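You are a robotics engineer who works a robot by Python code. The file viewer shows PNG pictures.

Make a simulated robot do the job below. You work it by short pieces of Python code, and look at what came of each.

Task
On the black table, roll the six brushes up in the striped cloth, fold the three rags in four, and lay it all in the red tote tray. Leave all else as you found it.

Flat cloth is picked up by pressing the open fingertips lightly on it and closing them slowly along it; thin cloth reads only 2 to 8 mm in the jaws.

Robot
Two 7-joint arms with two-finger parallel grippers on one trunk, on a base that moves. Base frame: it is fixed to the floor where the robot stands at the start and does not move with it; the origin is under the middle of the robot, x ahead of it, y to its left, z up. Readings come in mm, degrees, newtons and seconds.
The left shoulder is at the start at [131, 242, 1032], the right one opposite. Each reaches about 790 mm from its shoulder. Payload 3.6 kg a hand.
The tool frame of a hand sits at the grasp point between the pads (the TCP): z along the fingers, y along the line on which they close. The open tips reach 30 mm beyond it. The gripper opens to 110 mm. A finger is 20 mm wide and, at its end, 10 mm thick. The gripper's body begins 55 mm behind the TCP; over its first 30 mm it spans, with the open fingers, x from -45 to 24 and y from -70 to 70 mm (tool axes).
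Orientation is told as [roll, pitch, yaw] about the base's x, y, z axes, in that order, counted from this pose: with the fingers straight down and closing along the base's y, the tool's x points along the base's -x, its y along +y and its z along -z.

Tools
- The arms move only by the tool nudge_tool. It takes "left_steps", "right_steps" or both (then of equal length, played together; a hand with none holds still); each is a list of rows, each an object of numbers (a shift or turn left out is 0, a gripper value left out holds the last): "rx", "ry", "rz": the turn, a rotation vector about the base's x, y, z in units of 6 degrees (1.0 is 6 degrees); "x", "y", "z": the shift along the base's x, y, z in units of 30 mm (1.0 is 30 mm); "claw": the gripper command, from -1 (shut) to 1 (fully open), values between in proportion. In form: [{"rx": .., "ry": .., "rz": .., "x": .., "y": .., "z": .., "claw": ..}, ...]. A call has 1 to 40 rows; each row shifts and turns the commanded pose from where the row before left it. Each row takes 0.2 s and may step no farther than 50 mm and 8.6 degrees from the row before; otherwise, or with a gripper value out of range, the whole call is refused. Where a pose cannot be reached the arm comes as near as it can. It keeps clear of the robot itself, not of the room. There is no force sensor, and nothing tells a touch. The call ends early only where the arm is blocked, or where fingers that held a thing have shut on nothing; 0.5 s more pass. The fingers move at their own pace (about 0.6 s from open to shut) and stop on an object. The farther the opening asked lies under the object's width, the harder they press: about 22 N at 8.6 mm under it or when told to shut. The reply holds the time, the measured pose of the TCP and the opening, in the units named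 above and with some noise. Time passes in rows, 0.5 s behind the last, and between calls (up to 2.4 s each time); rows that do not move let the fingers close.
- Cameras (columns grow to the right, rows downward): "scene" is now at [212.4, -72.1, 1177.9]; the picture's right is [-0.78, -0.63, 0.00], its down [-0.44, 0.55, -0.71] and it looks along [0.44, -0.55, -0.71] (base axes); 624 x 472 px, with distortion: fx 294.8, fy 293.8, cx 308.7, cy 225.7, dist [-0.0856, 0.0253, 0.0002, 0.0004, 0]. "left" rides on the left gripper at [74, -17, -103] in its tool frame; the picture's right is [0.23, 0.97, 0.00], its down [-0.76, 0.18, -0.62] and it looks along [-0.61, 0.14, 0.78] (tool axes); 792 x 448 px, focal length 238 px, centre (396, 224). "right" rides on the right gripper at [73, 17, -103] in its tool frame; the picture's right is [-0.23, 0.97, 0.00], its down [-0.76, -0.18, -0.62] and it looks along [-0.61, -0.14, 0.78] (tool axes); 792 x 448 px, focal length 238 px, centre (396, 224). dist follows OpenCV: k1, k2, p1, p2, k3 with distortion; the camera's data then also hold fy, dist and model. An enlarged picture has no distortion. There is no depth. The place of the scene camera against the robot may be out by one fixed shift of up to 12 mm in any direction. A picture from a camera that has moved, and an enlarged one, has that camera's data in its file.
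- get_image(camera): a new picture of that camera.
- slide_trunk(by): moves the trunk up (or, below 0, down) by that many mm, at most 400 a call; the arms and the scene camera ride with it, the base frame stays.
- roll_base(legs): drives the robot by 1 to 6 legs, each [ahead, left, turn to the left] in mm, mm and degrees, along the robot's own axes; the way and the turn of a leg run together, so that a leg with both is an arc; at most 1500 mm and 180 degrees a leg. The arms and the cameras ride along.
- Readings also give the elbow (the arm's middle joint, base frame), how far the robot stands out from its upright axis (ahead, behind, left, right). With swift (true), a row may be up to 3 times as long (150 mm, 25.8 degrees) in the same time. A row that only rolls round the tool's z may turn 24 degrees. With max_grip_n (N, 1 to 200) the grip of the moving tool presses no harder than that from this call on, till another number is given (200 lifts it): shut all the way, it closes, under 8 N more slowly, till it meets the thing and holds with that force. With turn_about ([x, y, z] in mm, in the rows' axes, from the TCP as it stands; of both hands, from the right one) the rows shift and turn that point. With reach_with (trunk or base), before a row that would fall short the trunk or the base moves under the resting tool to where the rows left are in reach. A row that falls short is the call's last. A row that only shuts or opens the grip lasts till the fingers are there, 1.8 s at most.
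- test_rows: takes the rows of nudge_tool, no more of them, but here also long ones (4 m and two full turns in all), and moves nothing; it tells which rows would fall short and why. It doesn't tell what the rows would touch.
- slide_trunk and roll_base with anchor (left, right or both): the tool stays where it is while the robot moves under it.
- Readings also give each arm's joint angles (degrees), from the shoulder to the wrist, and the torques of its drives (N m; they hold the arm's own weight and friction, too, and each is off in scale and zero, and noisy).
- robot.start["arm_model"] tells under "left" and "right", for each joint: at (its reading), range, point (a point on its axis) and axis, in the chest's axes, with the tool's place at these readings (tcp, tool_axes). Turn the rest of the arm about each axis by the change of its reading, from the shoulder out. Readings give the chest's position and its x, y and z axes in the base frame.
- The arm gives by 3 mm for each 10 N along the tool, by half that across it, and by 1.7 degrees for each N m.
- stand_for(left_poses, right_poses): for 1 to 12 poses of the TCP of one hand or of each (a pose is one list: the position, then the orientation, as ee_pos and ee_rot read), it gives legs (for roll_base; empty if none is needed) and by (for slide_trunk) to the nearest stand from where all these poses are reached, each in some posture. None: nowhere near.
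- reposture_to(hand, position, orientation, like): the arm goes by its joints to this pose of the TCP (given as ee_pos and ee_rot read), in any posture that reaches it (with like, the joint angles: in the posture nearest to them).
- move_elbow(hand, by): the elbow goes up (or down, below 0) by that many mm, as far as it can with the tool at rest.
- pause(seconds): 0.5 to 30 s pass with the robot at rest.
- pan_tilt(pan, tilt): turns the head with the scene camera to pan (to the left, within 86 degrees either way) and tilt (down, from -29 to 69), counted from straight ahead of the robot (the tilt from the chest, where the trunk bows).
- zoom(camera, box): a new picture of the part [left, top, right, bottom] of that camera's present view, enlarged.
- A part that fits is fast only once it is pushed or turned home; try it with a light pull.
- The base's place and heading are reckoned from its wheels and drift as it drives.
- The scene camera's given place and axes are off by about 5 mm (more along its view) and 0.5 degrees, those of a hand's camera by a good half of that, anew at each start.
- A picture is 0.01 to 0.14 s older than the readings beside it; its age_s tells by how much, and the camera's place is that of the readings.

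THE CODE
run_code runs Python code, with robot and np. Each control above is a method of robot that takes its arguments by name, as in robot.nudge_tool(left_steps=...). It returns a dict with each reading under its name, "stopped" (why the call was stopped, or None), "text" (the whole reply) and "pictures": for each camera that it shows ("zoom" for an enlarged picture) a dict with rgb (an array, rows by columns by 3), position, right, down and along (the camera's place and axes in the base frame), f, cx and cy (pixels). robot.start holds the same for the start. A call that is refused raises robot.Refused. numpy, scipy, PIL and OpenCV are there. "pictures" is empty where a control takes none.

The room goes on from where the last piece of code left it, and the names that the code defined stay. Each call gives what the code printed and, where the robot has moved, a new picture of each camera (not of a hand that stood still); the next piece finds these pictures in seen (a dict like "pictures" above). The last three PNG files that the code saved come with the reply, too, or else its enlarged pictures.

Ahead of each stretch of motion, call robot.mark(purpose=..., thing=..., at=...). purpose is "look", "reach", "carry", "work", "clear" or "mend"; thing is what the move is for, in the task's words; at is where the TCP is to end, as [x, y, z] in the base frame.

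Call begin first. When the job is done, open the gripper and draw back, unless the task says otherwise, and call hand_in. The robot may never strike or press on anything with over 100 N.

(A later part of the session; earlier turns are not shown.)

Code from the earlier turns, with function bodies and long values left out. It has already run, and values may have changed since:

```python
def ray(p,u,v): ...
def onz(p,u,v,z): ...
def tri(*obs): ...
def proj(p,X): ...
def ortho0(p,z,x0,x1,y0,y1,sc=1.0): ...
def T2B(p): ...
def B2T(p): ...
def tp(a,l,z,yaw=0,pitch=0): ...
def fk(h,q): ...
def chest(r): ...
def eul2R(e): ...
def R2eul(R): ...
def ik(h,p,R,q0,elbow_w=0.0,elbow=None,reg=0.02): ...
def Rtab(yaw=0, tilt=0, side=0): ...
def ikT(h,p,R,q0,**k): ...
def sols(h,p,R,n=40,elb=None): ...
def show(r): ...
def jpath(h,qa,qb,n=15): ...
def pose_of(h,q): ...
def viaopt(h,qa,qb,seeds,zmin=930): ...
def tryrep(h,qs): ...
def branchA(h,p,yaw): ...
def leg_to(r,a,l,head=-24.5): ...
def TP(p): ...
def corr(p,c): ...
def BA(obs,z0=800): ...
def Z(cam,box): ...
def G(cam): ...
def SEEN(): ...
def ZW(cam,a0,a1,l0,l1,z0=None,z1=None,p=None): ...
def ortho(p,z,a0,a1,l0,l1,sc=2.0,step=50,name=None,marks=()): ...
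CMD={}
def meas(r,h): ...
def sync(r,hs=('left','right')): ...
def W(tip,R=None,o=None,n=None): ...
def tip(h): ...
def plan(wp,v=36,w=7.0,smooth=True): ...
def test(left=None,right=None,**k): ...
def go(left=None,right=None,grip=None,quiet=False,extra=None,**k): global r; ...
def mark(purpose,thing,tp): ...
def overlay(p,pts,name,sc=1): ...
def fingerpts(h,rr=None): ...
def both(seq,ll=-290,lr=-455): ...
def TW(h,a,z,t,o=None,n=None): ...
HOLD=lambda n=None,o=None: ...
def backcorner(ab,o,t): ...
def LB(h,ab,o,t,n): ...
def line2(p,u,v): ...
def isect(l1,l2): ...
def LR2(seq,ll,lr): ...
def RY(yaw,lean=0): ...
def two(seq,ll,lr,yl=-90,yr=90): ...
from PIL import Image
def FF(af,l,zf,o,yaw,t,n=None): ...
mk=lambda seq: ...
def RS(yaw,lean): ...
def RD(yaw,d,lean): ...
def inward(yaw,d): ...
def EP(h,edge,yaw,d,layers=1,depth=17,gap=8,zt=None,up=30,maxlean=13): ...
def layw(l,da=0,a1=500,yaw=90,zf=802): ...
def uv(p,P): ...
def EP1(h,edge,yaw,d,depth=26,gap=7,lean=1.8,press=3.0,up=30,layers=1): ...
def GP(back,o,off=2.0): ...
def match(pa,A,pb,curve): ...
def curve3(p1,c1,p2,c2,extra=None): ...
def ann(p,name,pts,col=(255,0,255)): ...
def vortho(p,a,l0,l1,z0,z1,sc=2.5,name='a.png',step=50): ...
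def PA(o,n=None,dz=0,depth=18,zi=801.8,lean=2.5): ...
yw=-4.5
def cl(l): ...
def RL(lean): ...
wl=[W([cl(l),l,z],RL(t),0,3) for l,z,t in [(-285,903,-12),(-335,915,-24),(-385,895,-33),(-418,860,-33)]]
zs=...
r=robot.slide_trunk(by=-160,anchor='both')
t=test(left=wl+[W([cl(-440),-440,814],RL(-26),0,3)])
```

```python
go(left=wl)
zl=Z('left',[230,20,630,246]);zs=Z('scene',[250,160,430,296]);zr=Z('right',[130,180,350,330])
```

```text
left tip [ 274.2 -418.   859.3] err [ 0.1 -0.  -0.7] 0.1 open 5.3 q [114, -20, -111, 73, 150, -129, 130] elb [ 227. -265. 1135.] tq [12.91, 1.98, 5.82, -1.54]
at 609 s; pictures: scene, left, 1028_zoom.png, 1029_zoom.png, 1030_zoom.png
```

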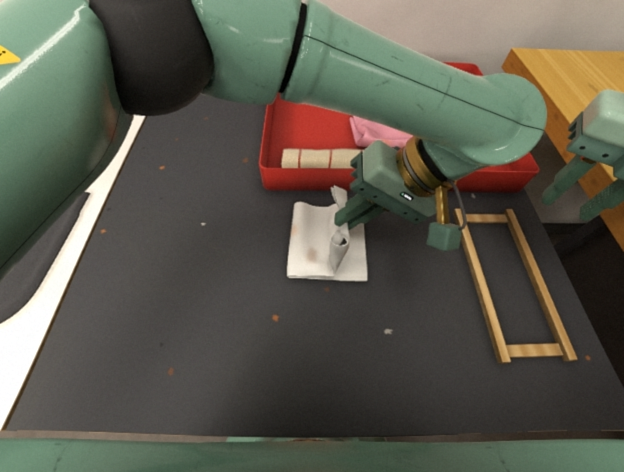

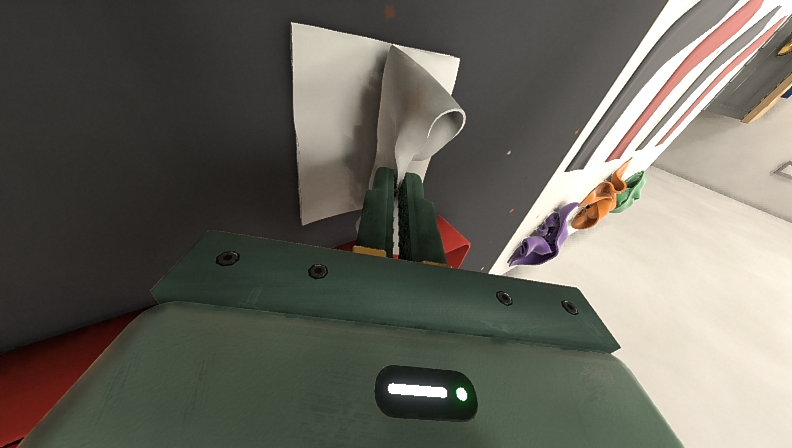

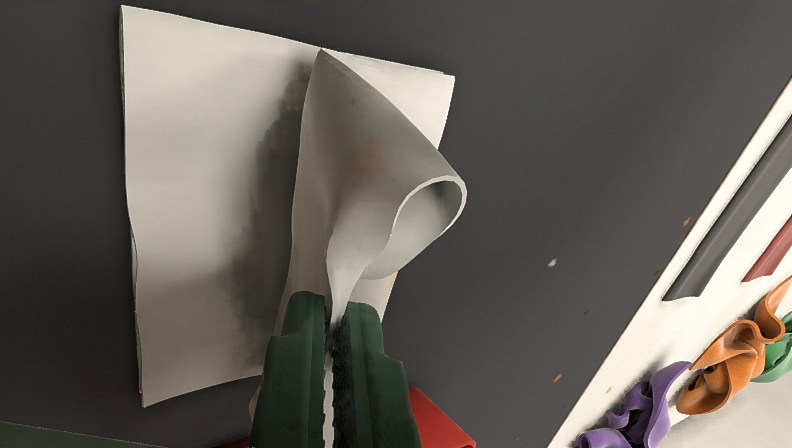

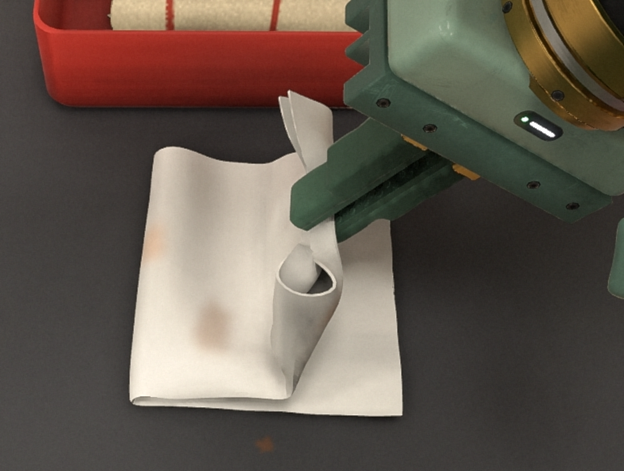

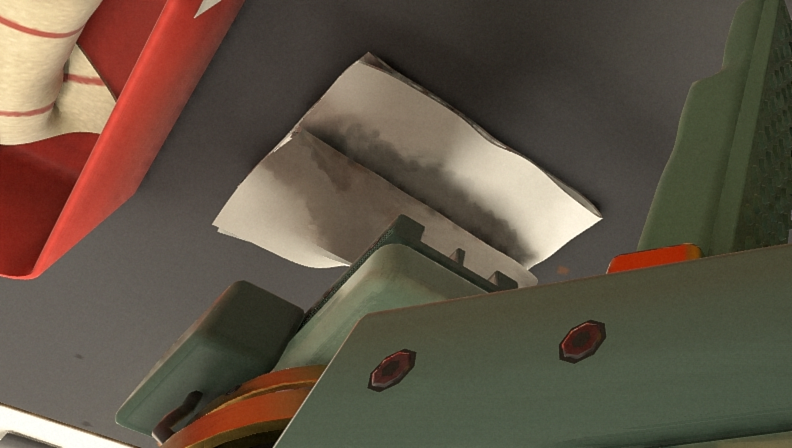

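```python
print('fold near',tri((zs,130,402),(zl,455,76)),onz(zs,130,402,804),'fold far',onz(zs,160,148,812))
print('end near',onz(zs,402,415,801),onz(zl,121,6,801),'end far',onz(zl,144,406,801))
print('foot near',tri((zs,290,398),(zl,321,48)),'tube tip',tri((zs,300,295),(zl,460,180)))
print('far wing',tri((zs,290,92),(zr,213,224)))
```

```text
fold near (array([ 208.6, -339.1,  808.1]), [1.6, 1.6]) [ 208.6 -339.3  804. ] fold far [ 342.4 -348.5  812. ]
end near [ 205.  -459.3  801. ] [ 205.4 -455.5  801. ] end far [ 340.9 -462.2  801. ]
foot near (array([ 205.3, -407.9,  821.4]), [1.3, 1.3]) tube tip (array([ 220.1, -407.8,  885.2]), [1.0, 1.0])
far wing (array([ 334.2, -408.9,  869.9]), [2.5, 2.5])
at 609 s; pictures: none, as the robot has not moved
```

```python
wl=[W([cl(l),l,z],RL(t),0,n) for l,z,t,n in [(-385,888,-30,2),(-345,897,-24,3),(-338,886,-24,2)]]
t=test(left=wl)
if 'every row' in t:
    mark('mend','white rag',wl[-1]['tip'])
    go(left=wl)
    zl=Z('left',[230,20,630,246]);zs=Z('scene',[230,150,410,286])
```

```text
7 rows: every row is in reach
left tip [ 280.4 -338.6  885.6] err [-0.1 -0.6 -0.4] 0.2 open 5.3 q [117, 2, -105, 97, 143, -122, 129] elb [ 253. -148. 1159.] tq [12.9, 1.06, 6.41, -1.04]
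at 611 s; pictures: scene, left, 1034_zoom.png, 1035_zoom.png
```

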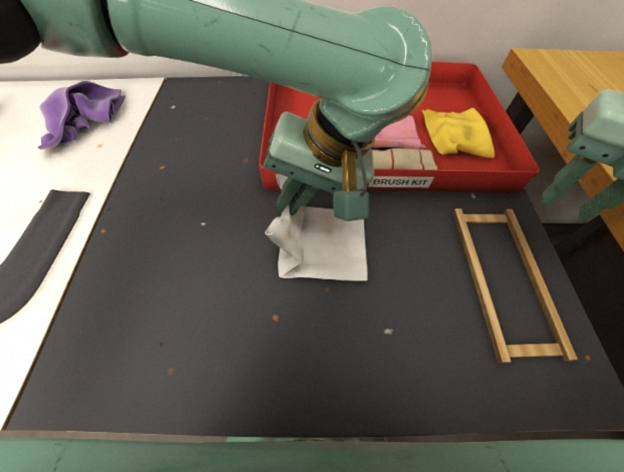

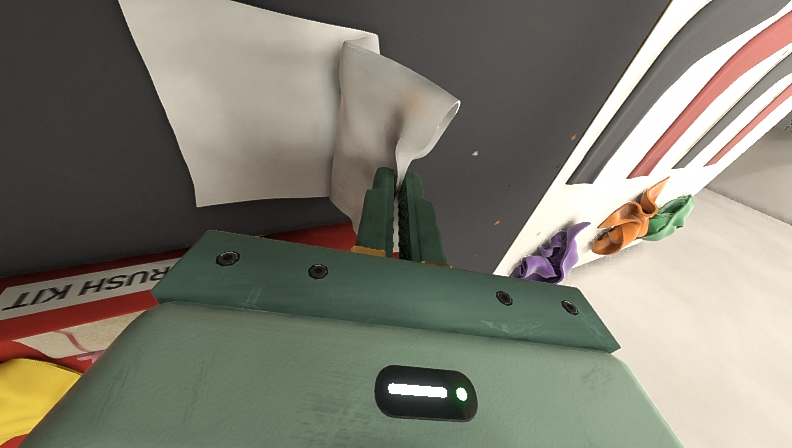

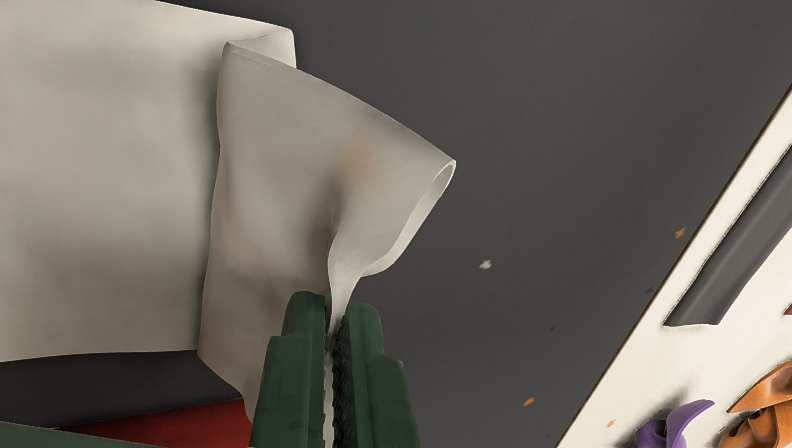

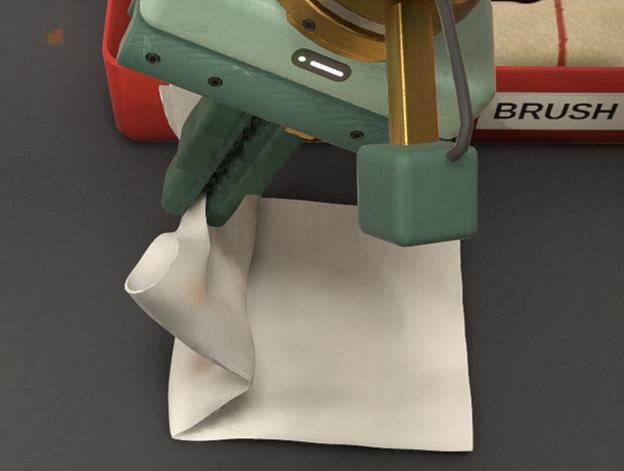

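```python
print('fold near',tri((zs,172,437),(zl,293,31)),onz(zs,172,437,804),'knee',tri((zs,252,383),(zl,226,43)),'end',onz(zs,473,451,801),'tip',tri((zs,126,291),(zl,455,162)))
print('far',onz(zl,198,351,802))
```

```text
fold near (array([ 210.5, -326.1,  801.8]), [1.2, 1.2]) [ 208.7 -327.3  804. ] knee (array([ 213.1, -362.4,  851.3]), [0.8, 0.8]) end [ 204.7 -459.6  801. ] tip (array([ 226.6, -317.1,  898.8]), [0.3, 0.3])
far [ 342.7 -361.3  802. ]
at 611 s; pictures: none, as the robot has not moved
```

```python
wl=[W([cl(l),l,z],RL(t),0,n) for l,z,t,n in [(-372,881,-30,2),(-403,856,-35,2),(-422,830,-35,2),(-428,816,-33,2)]]
t=test(left=wl)
if 'every row' in t:
    mark('work','white rag',wl[-1]['tip'])
    go(left=wl)
    zl=Z('left',[230,20,630,246]);zs=Z('scene',[250,160,430,296])
```

```text
8 rows: every row is in reach
left tip [ 273.7 -428.3  815.7] err [ 0.3 -0.4 -0.4] 0.3 open 5.3 q [106, -23, -112, 67, 144, -130, 130] elb [ 225. -277. 1093.] tq [12.81, 0.52, 5.42, -1.07]
at 613 s; pictures: scene, left, 1039_zoom.png, 1040_zoom.png
```

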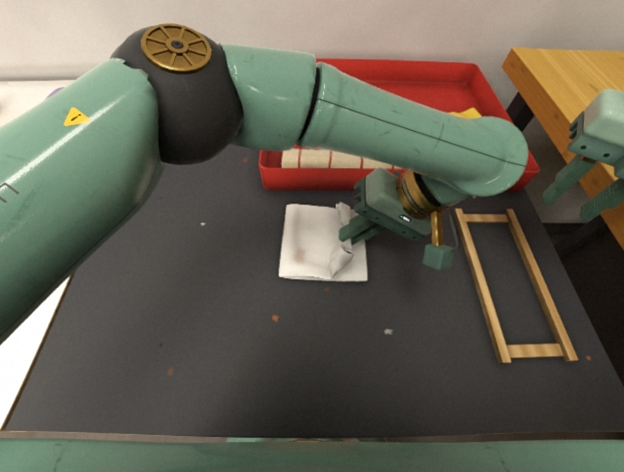

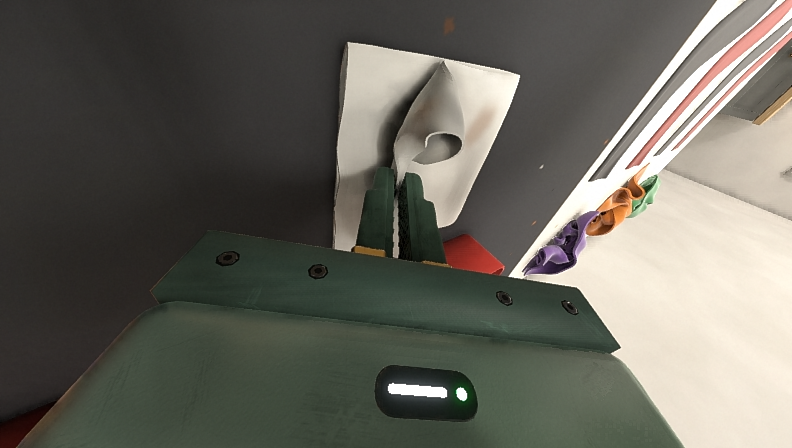

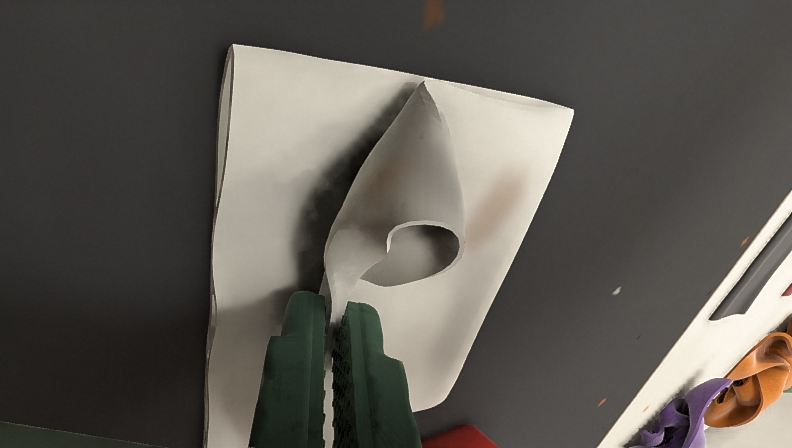

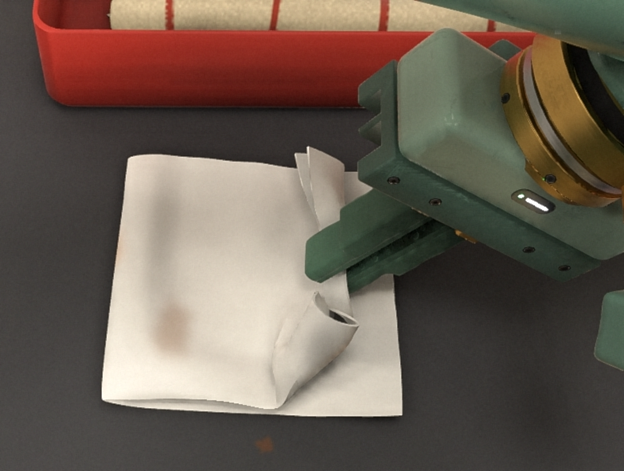

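```python
def LF(l,z,o,t,n):
    s,c=np.sin(np.radians(t)),np.cos(np.radians(t))
    return W([cl(l-o/2*c),l-o/2*c,z+o/2*s],RL(t),o,n)
CMD['left'][2]=5.3
wl=[LF(-427,817,16,-20,2),LF(-430,815,26,-12,2),LF(-448,812,26,-10,2),LF(-470,812,26,-10,2),LF(-478,835,26,-10,2),W([275,-440,900],RL(-5),26,3),W([290,-170,930],Rtab(0),26)]
t=test(left=wl)
if 'every row' in t:
    mark('clear','white rag',wl[-1]['tip'])
    go(left=wl)
    zs=Z('scene',[250,160,430,296]);ortho(zs,806,170,380,-500,-290,3.5,name='a.png');zr=Z('right',[130,180,350,330]);Image.fromarray(zr['rgb']).save('b.png')
```

```text
21 rows: every row is in reach
left tip [ 289.6 -170.2  929.5] err [-0.4 -0.1 -0.5] 0.2 open 26.6 q [108, 50, -83, 120, 138, -120, 111] elb [ 169.   90. 1112.] tq [11.89, -1.05, 6.45, -0.73]
at 618 s; pictures: scene, left, a.png, b.png
```

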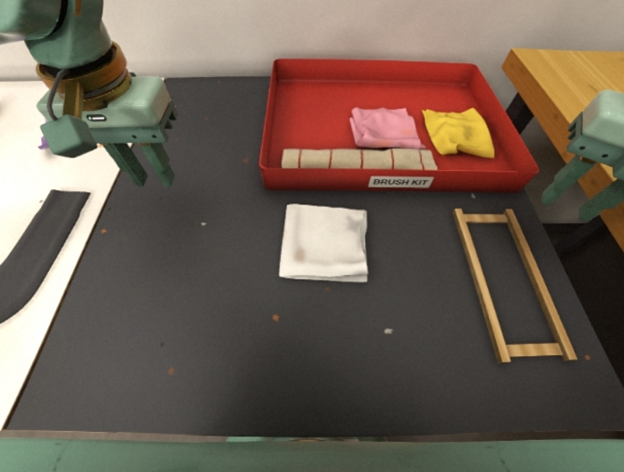

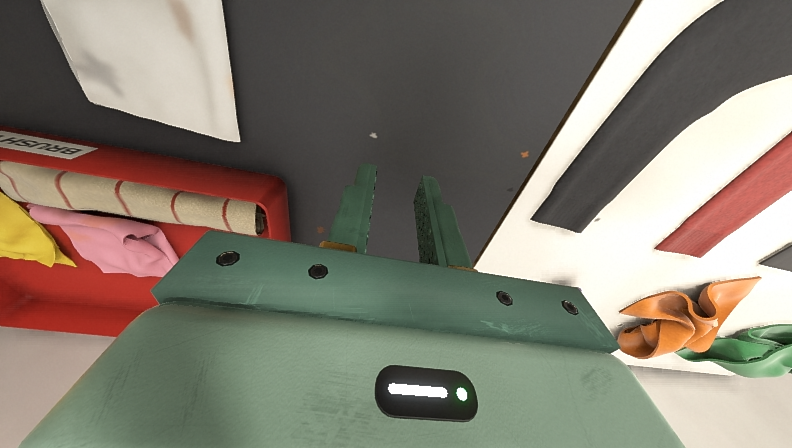

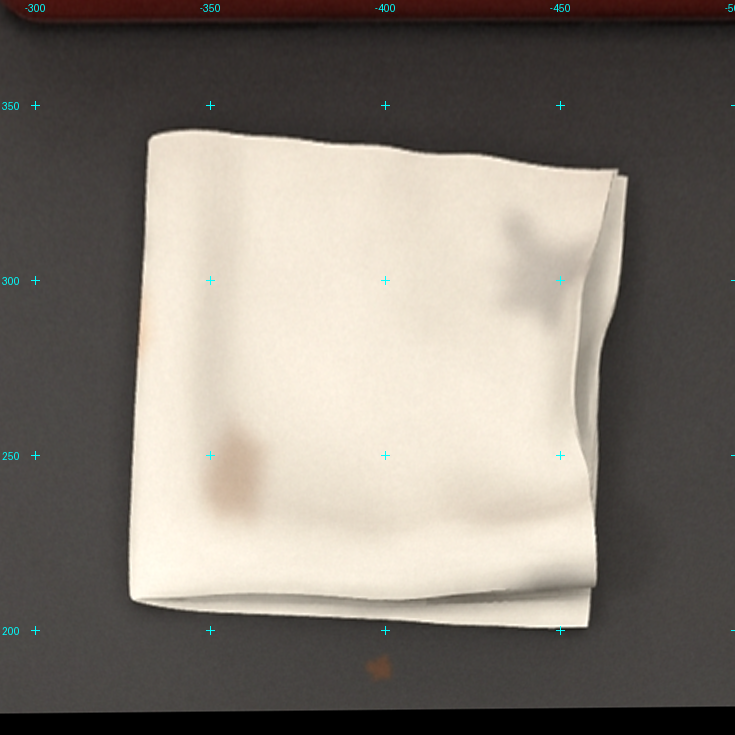

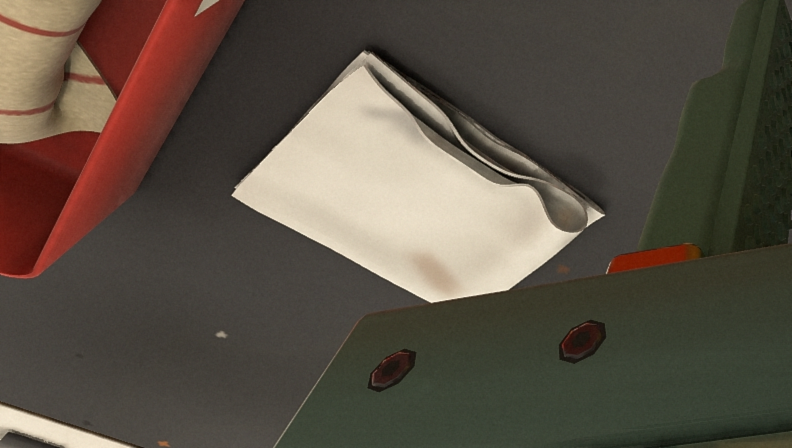

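```python
zt_=Z('scene',[250,45,550,200]);ortho(zt_,806,370,760,-790,-270,2.0,name='a.png')
edge=np.array([275,-330.]);yw=177.5
app,clo=EP('right',edge,yw,[0,-1],layers=4,depth=30,gap=10,maxlean=15)
print([w['tip'] for w in app],clo[-1]['tip'])
pre=[W([270,-480,900],Rtab(170,0),40)]
lS=-378
car=[W([275,-375,880],Rtab(175,0),0),W([290,-400,990],Rtab(160,-5),0),W([350,-400,1012],Rtab(125,-15),0),W([480,lS,1012],Rtab(92,-30),0),W([603,lS,972],Rtab(90,-42),0)]
dn=[W([a+5,lS,z],Rtab(90,t),0,n) for a,z,t,n in [(628,939,-44,3),(622,911,-44,3),(578,899,-38,3),(545,885,-32,3),(516,862,-25,3),(505,836,-20,3),(508,819,-17,3)]]
t=test(right=pre+app+clo);t=test(right=pre+app+car+dn)
```

```text
[array([ 274.6, -340.3,  834.6]), array([ 274.6, -340.3,  812.6]), array([ 274.6, -340.3,  804.6])] [ 273.7 -360.   811. ]
28 rows: every row is in reach
58 rows: every row is in reach
at 618 s; pictures: scene, a.png
```

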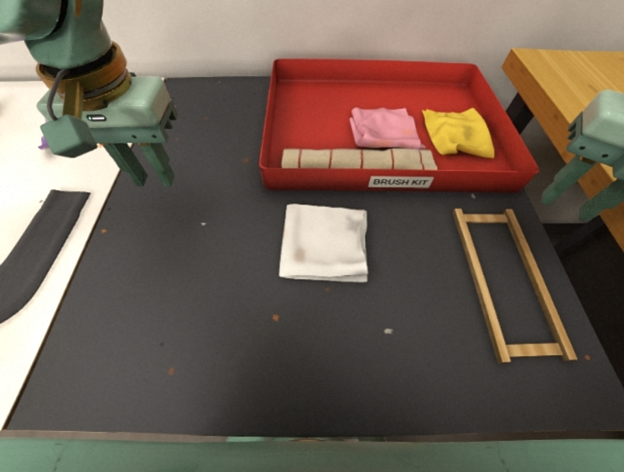

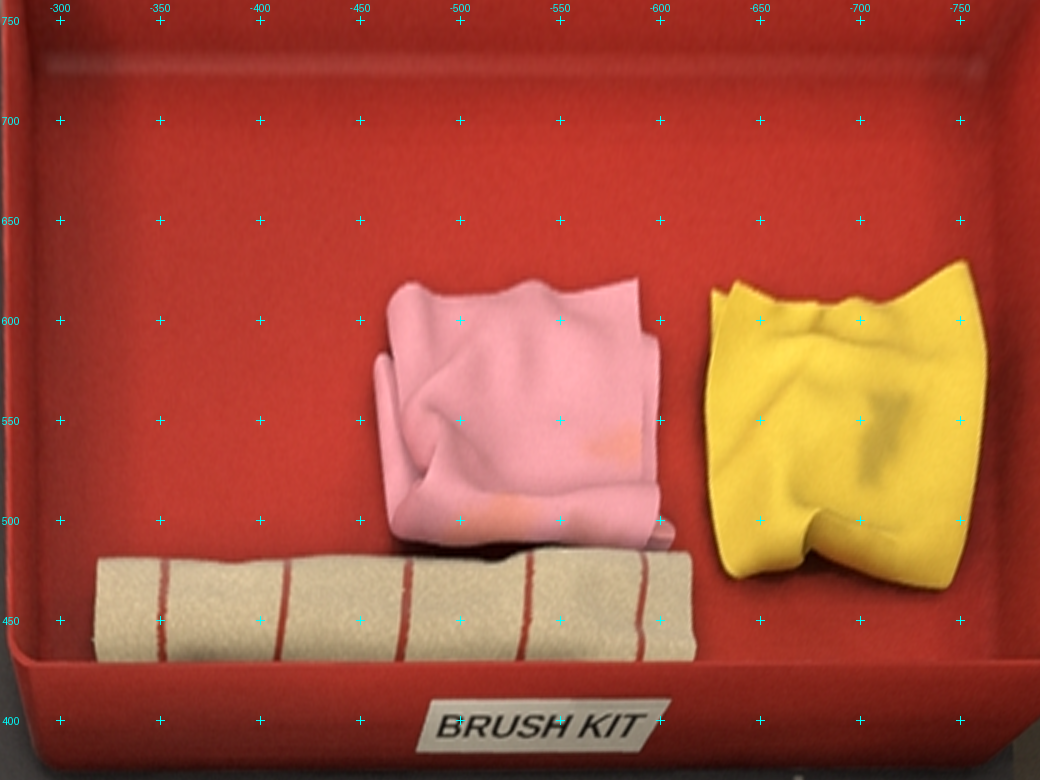

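```python
wr=pre+app
wl=[W([250,-90,975],Rtab(0),26),HOLD(1,26),HOLD(1,26),HOLD(2,26)]
t=test(left=wl,right=wr)
if 'every row' in t:
    mark('reach','white rag',app[-1]['tip'])
    go(left=wl,right=wr)
    zr=Z('right',[230,60,570,252])
```

```text
14 rows: every row is in reach
left tip [249.8 -90.7 974.6] err [-0.2 -0.8 -0.4] 0.2 open 26.6 q [116, 66, -83, 127, 150, -127, 107] elb [  94.  144. 1130.] tq [8.57, -1.71, 6.01, -1.44]
right tip [ 274.1 -339.9  806.5] err [-0.4  0.2  1.9] 0.4 open 40.3 q [105, 0, -104, 92, 124, -103, -53] elb [ 260. -584. 1094.] tq [10.74, -0.04, 3.93, 0.66]
at 621 s; pictures: scene, right, left, 1053_zoom.png
```

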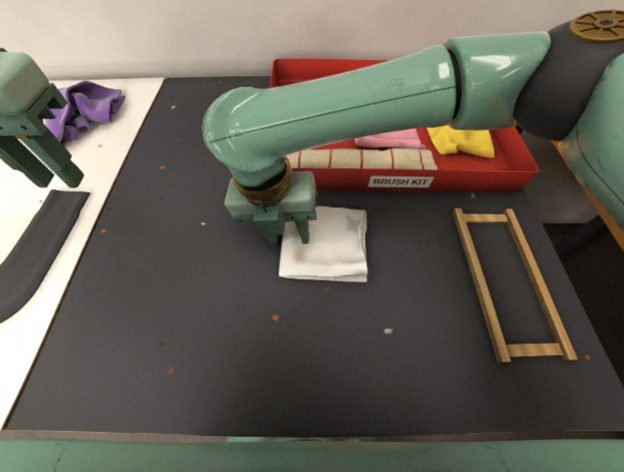

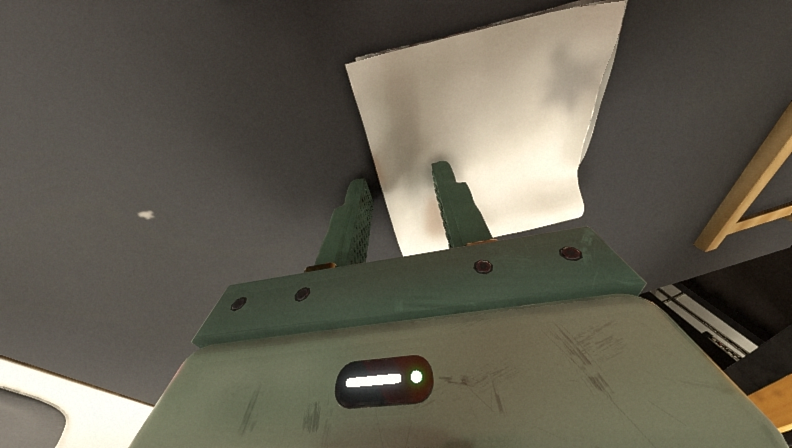

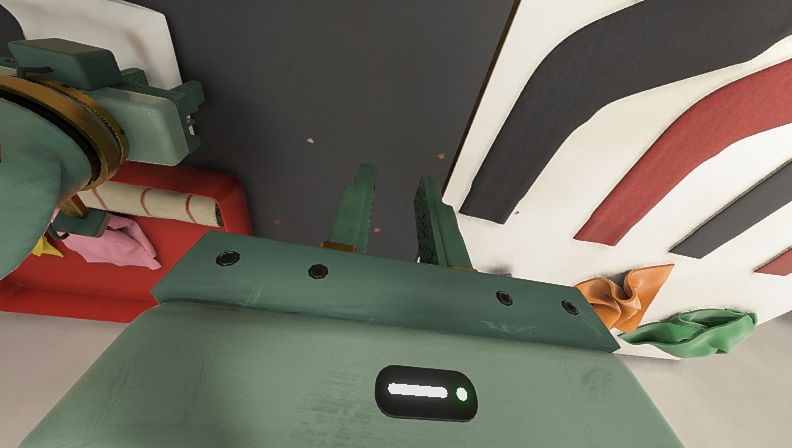

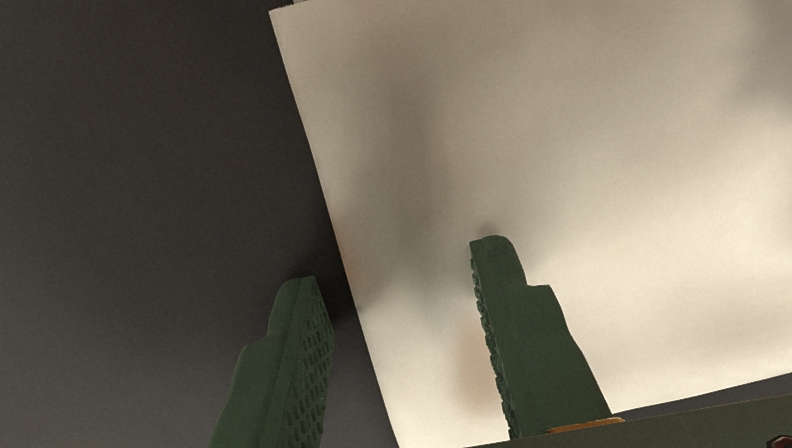

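```python
mark('reach','white rag',clo[-1]['tip'])
go(right=clo,smooth=False)
if r['right_opening']>2.5:
    mark('carry','white rag',dn[-1]['tip'])
    go(right=car[:2])
zs=Z('scene',[220,100,440,266]);zr=Z('right',[230,20,570,212])
```

```text
right tip [ 273.4 -359.5  811. ] err [-0.2  0.5  0. ] 0.4 open 4.9 q [108, -1, -107, 92, 129, -107, -52] elb [ 259. -580. 1106.] tq [13.92, 0.74, 5.27, -0.03]
right tip [ 289.4 -400.3  989.2] err [-0.5 -0.3 -0.8] 0.5 open 4.6 q [128, 19, -95, 107, 141, -104, -41] elb [ 227. -686. 1216.] tq [12.72, 0.66, 5.24, -1.78]
at 627 s; pictures: scene, right, 1057_zoom.png, 1058_zoom.png
```

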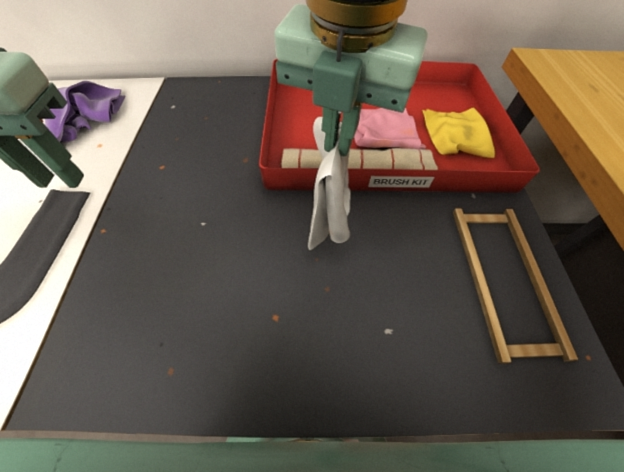

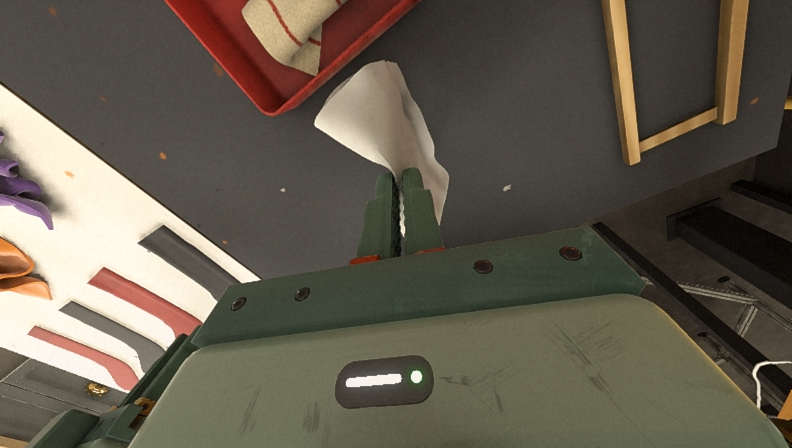

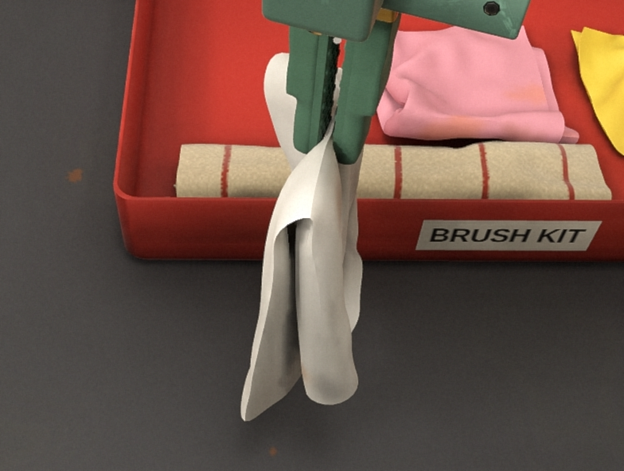

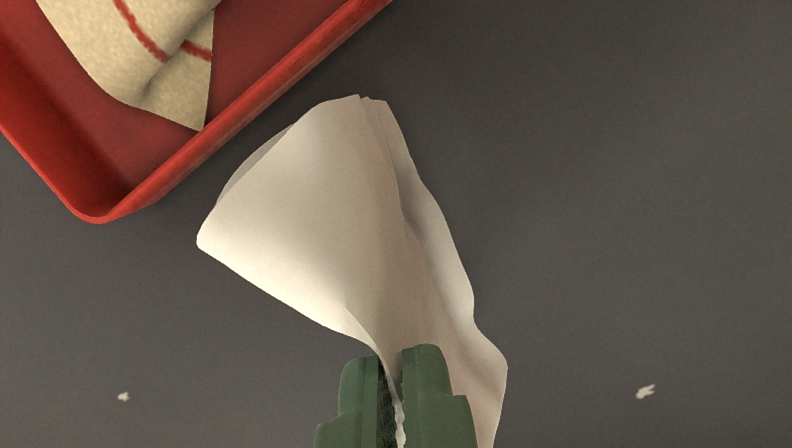

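```python
go(right=car[2:]+dn[:1])
zs=Z('scene',[250,30,410,150]);zr=Z('right',[270,40,610,232]);zl=G('left')
```

```text
right tip [ 632.5 -378.2  938.2] err [-0.4 -0.  -0.7] 0.4 open 4.6 q [111, -5, -108, 41, 90, -64, -15] elb [ 254. -557. 1122.] tq [18.64, 0.8, 3.28, -1.52]
at 633 s; pictures: scene, right, 1061_zoom.png, 1062_zoom.png
```

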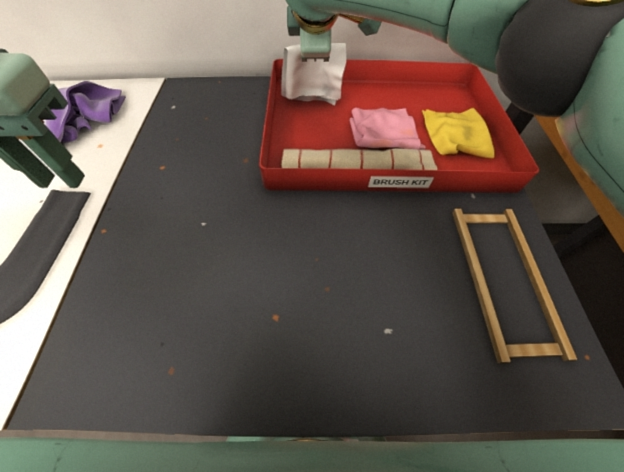

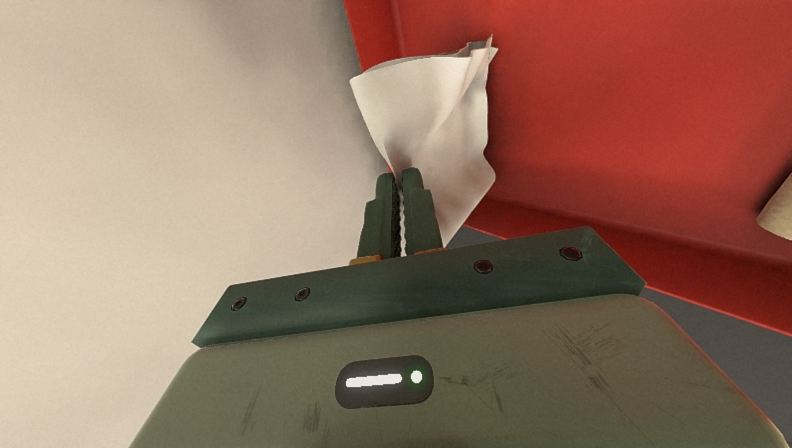

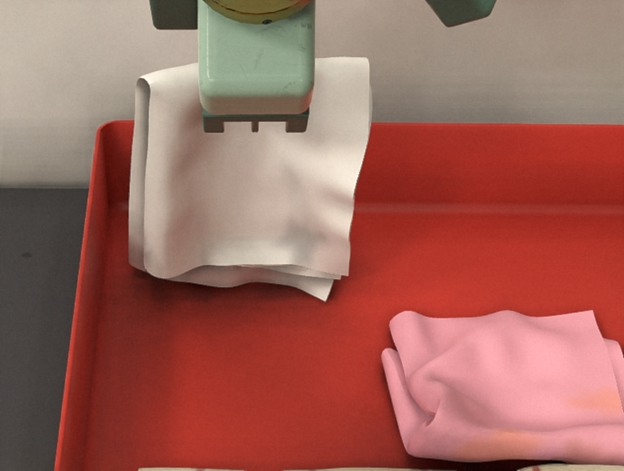

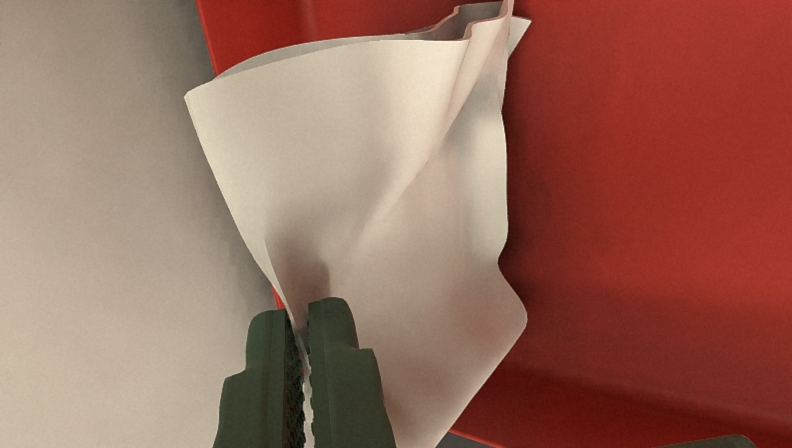

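```python
r0=G('right')
print('lowR',tri((zs,327,301),(zr,531,20)),'R2',tri((zs,348,276),(r0,492,35)),'tube',tri((zs,160,277),(zr,526,318)),'foldR',tri((zs,368,58),(zr,185,97)))
print(tri((zs,327,301),(r0,492,35)),tri((zs,348,276),(zr,531,20)))
```

```text
lowR (array([ 636.9, -426.5,  799.6]), [1.3, 1.3]) R2 (array([ 632. , -437.5,  820.1]), [1.2, 1.2]) tube (array([ 624.6, -324.8,  823.5]), [0.5, 0.5]) foldR (array([ 660.8, -439. ,  930.8]), [2.1, 2.1])
(array([ 648.1, -431.5,  790.3]), [2.8, 2.8]) (array([ 621.8, -433. ,  828.4]), [4.7, 4.7])
at 633 s; pictures: none, as the robot has not moved
```

```python
lS=-379
dn=[W([a,lS,z],Rtab(90,t),0,n) for a,z,t,n in [(628,922,-44,2),(604,910,-43,2),(574,899,-38,2),(548,884,-32,2),(521,861,-25,3),(510,836,-20,2),(513,819,-17,2)]]
t=test(right=dn)
if 'every row' in t:
    go(right=dn)
zr=Z('right',[170,30,510,222]);zs=Z('scene',[250,60,410,180])
```

```text
15 rows: every row is in reach
right tip [ 511.4 -378.9  818.6] err [-1.5  0.1 -0.4] 0.2 open 4.6 q [106, 1, -110, 57, 110, -78, -9] elb [ 260. -589. 1097.] tq [16.91, 0.41, 3.76, -0.76]
at 636 s; pictures: scene, right, 1068_zoom.png, 1069_zoom.png
```

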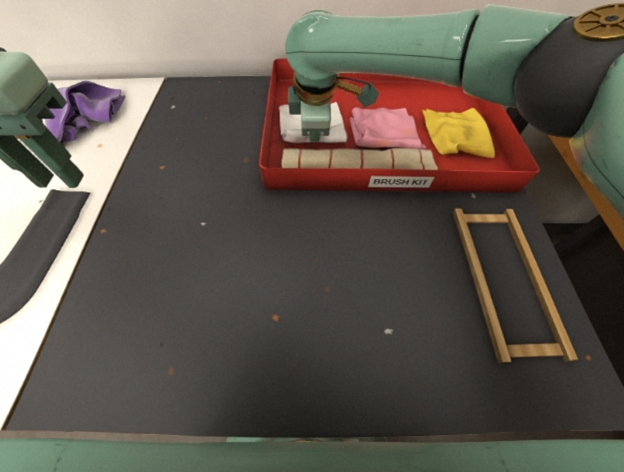

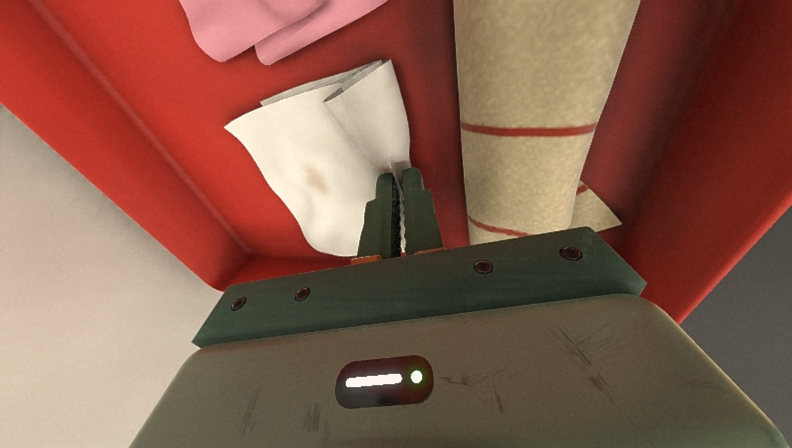

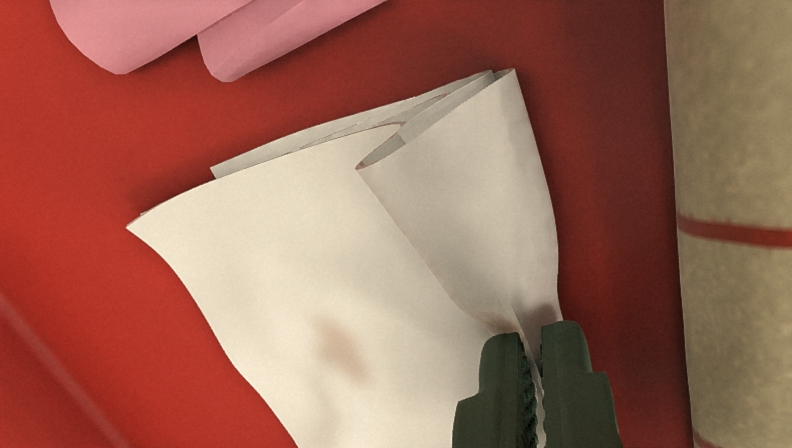

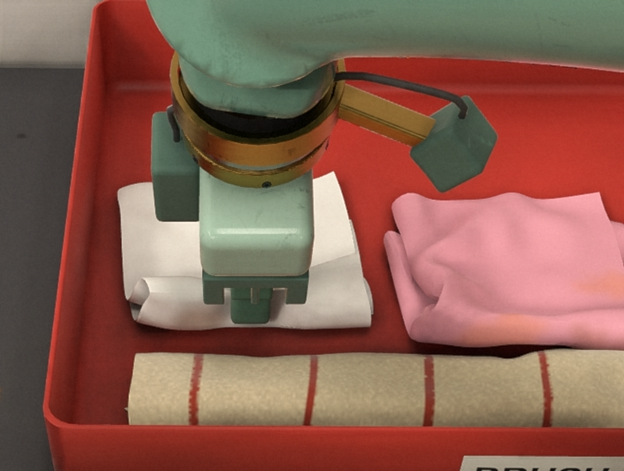

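```python
CMD['right'][2]=4.6
wr=[FF(513,lS,821,15,90,-10,2),FF(505,lS,820,15,90,0,2),FF(502,lS,840,15,90,0,2),W([500,-385,880],Rtab(90,-5),15,2),W([490,-420,945],Rtab(90,-12),15,3)]
t=test(right=wr)
if 'every row' in t:
    mark('clear','white rag',wr[-1]['tip'])
    go(right=wr)
zr=Z('right',[120,0,520,226]);zs=Z('scene',[250,60,410,180])
```

```text
11 rows: every row is in reach
right tip [ 489.2 -420.5  944.3] err [-0.8 -0.5 -0.7] 0.3 open 15.6 q [119, 10, -103, 66, 127, -96, -6] elb [ 251. -638. 1168.] tq [16.67, 0.57, 4.89, -1.61]
at 639 s; pictures: scene, right, 1073_zoom.png, 1074_zoom.png
```

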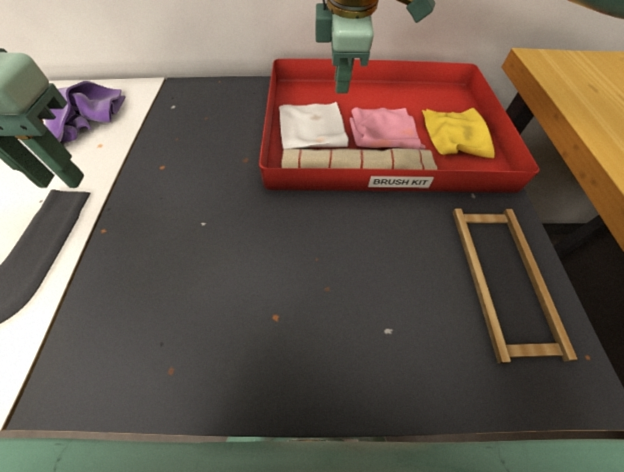

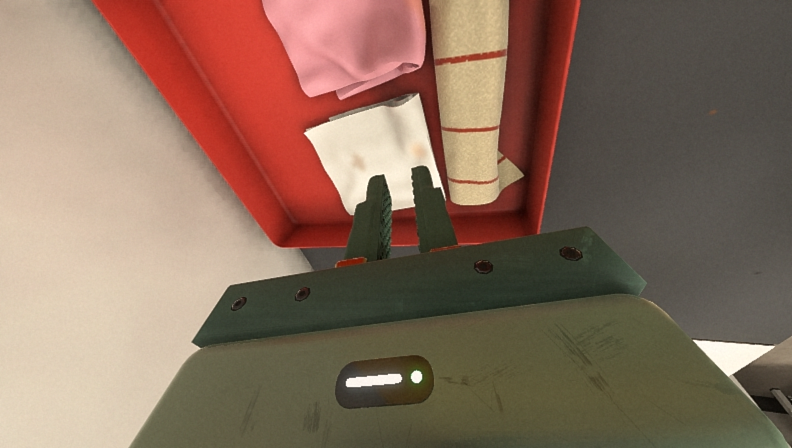

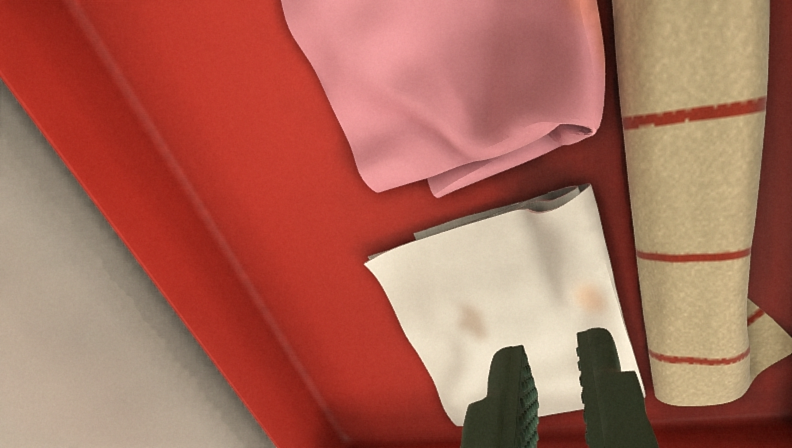

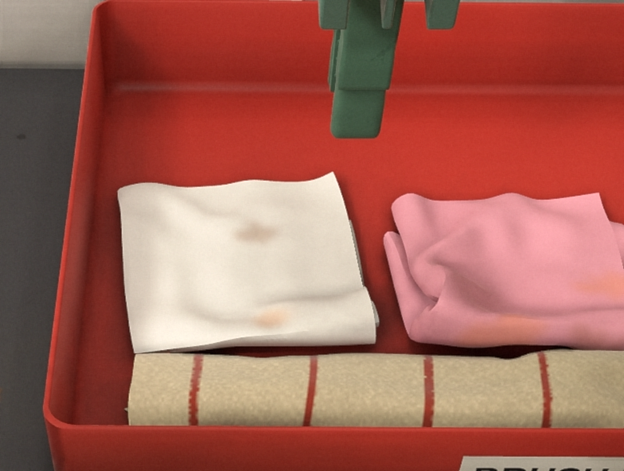

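```python
r0=G('right')
ortho(zr,806,440,680,-620,-290,3.0,name='a.png')
print('white top R',onz(zr,364,263,809),'bottom R',onz(zr,414,234,803),'fold R',onz(zr,590,185,812))
print('pink top L',onz(zr,375,191,812),'bottom L',onz(zr,437,196,804),'fold',onz(zr,597,130,812))
z2=Z('scene',[340,85,510,185]);Image.fromarray(z2['rgb']).save('b.png')
```

```text
white top R [ 637.2 -428.5  809. ] bottom R [ 600.4 -437.6  803. ] fold R [ 491.8 -445.2  812. ]
pink top L [ 608.5 -464.5  812. ] bottom L [ 577.7 -454.3  804. ] fold [ 484.7 -467.3  812. ]
at 639 s; pictures: a.png, b.png
```

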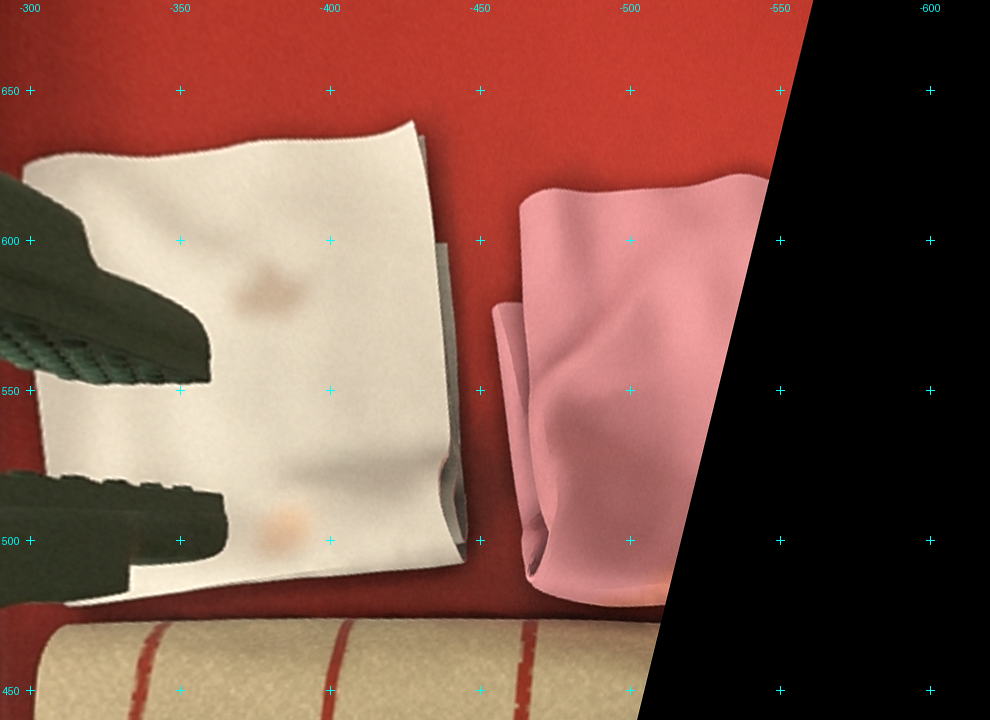

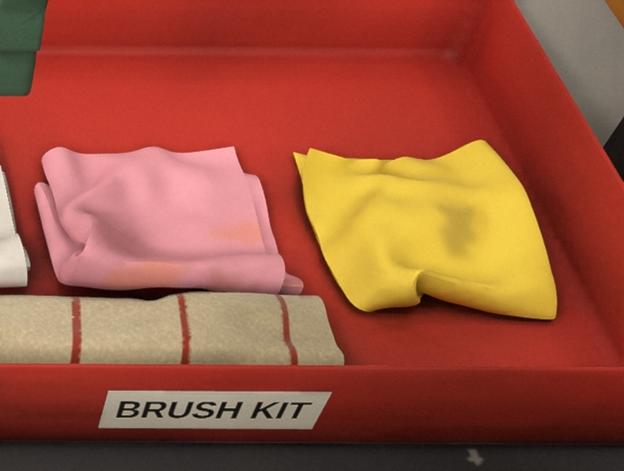

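```python
zs_before=Z('scene',[265,85,385,175])
Rw=Rtab(6,-12)
wr=[W([520,-380,880],Rw,66),W([528,-372,826],Rw,66,3),W([528,-372,812],Rw,66,3)]
t=test(right=wr+[W([498,-375.5,812],Rw,66,3)])
if 'every row' in t:
    mark('mend','white rag',wr[-1]['tip'])
    go(right=wr)
    zr=G('right');ortho(zr,808,440,680,-520,-280,3.0,name='a.png');zs=Z('scene',[265,85,385,175]);Image.fromarray(zs['rgb']).save('b.png')
```

```text
21 rows: every row is in reach
right tip [ 527.7 -372.1  812.2] err [-0.2 -0.2  0.2] 0.2 open 66.1 q [105, -10, -118, 34, 129, -79, 59] elb [ 251. -535. 1088.] tq [15.77, 0.13, 2.44, -2.2]
at 643 s; pictures: scene, right, a.png, b.png
```

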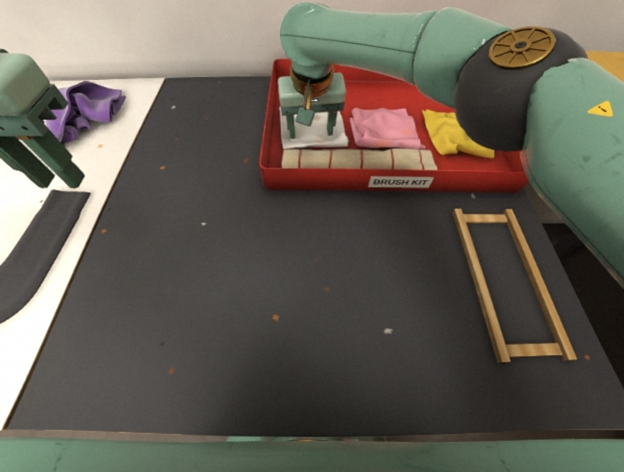

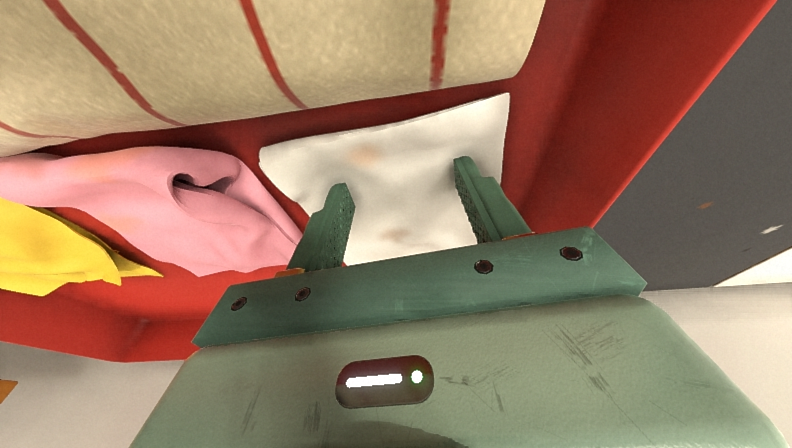

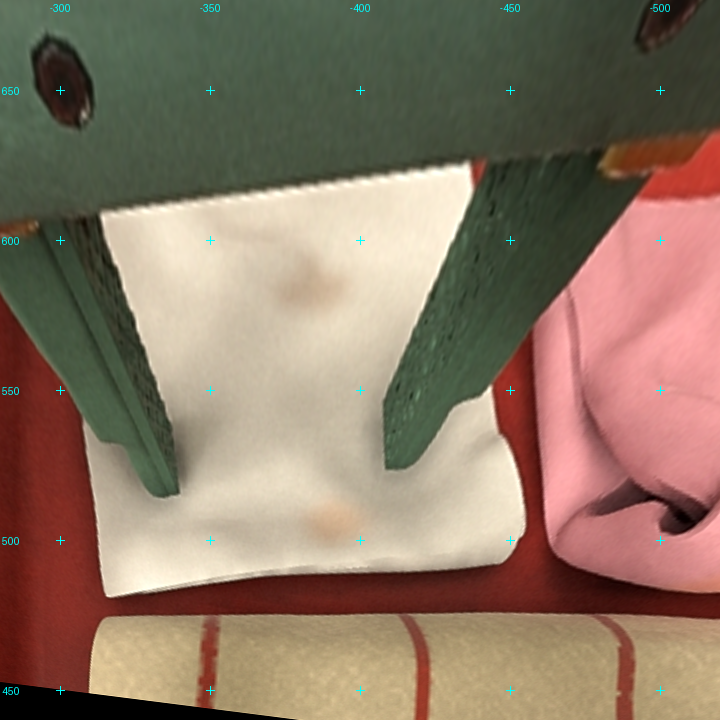

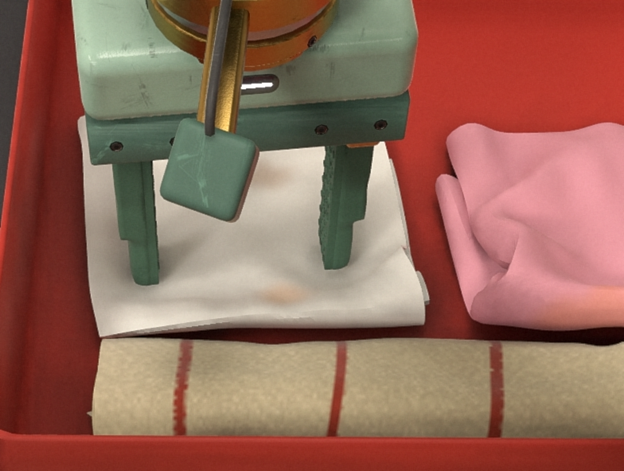

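```python
dw=np.array([-0.993,-0.116,0]);p0=np.array([528,-372,810.3])
go(right=[W(p0,Rw,66,1),W(p0+dw*12,Rw,66,3)],smooth=False)
zr=G('right');ortho(zr,808,440,680,-520,-280,3.0,name='a.png');zs=Z('scene',[265,85,385,175]);Image.fromarray(zs['rgb']).save('b.png')
```

```text
right tip [ 516.3 -373.3  811.9] err [ 0.2 -0.   1.6] 0.3 open 66.5 q [107, -6, -119, 43, 127, -76, 64] elb [ 254. -553. 1100.] tq [14.53, 0.49, 2.14, -0.91]
at 644 s; pictures: scene, right, a.png, b.png
```

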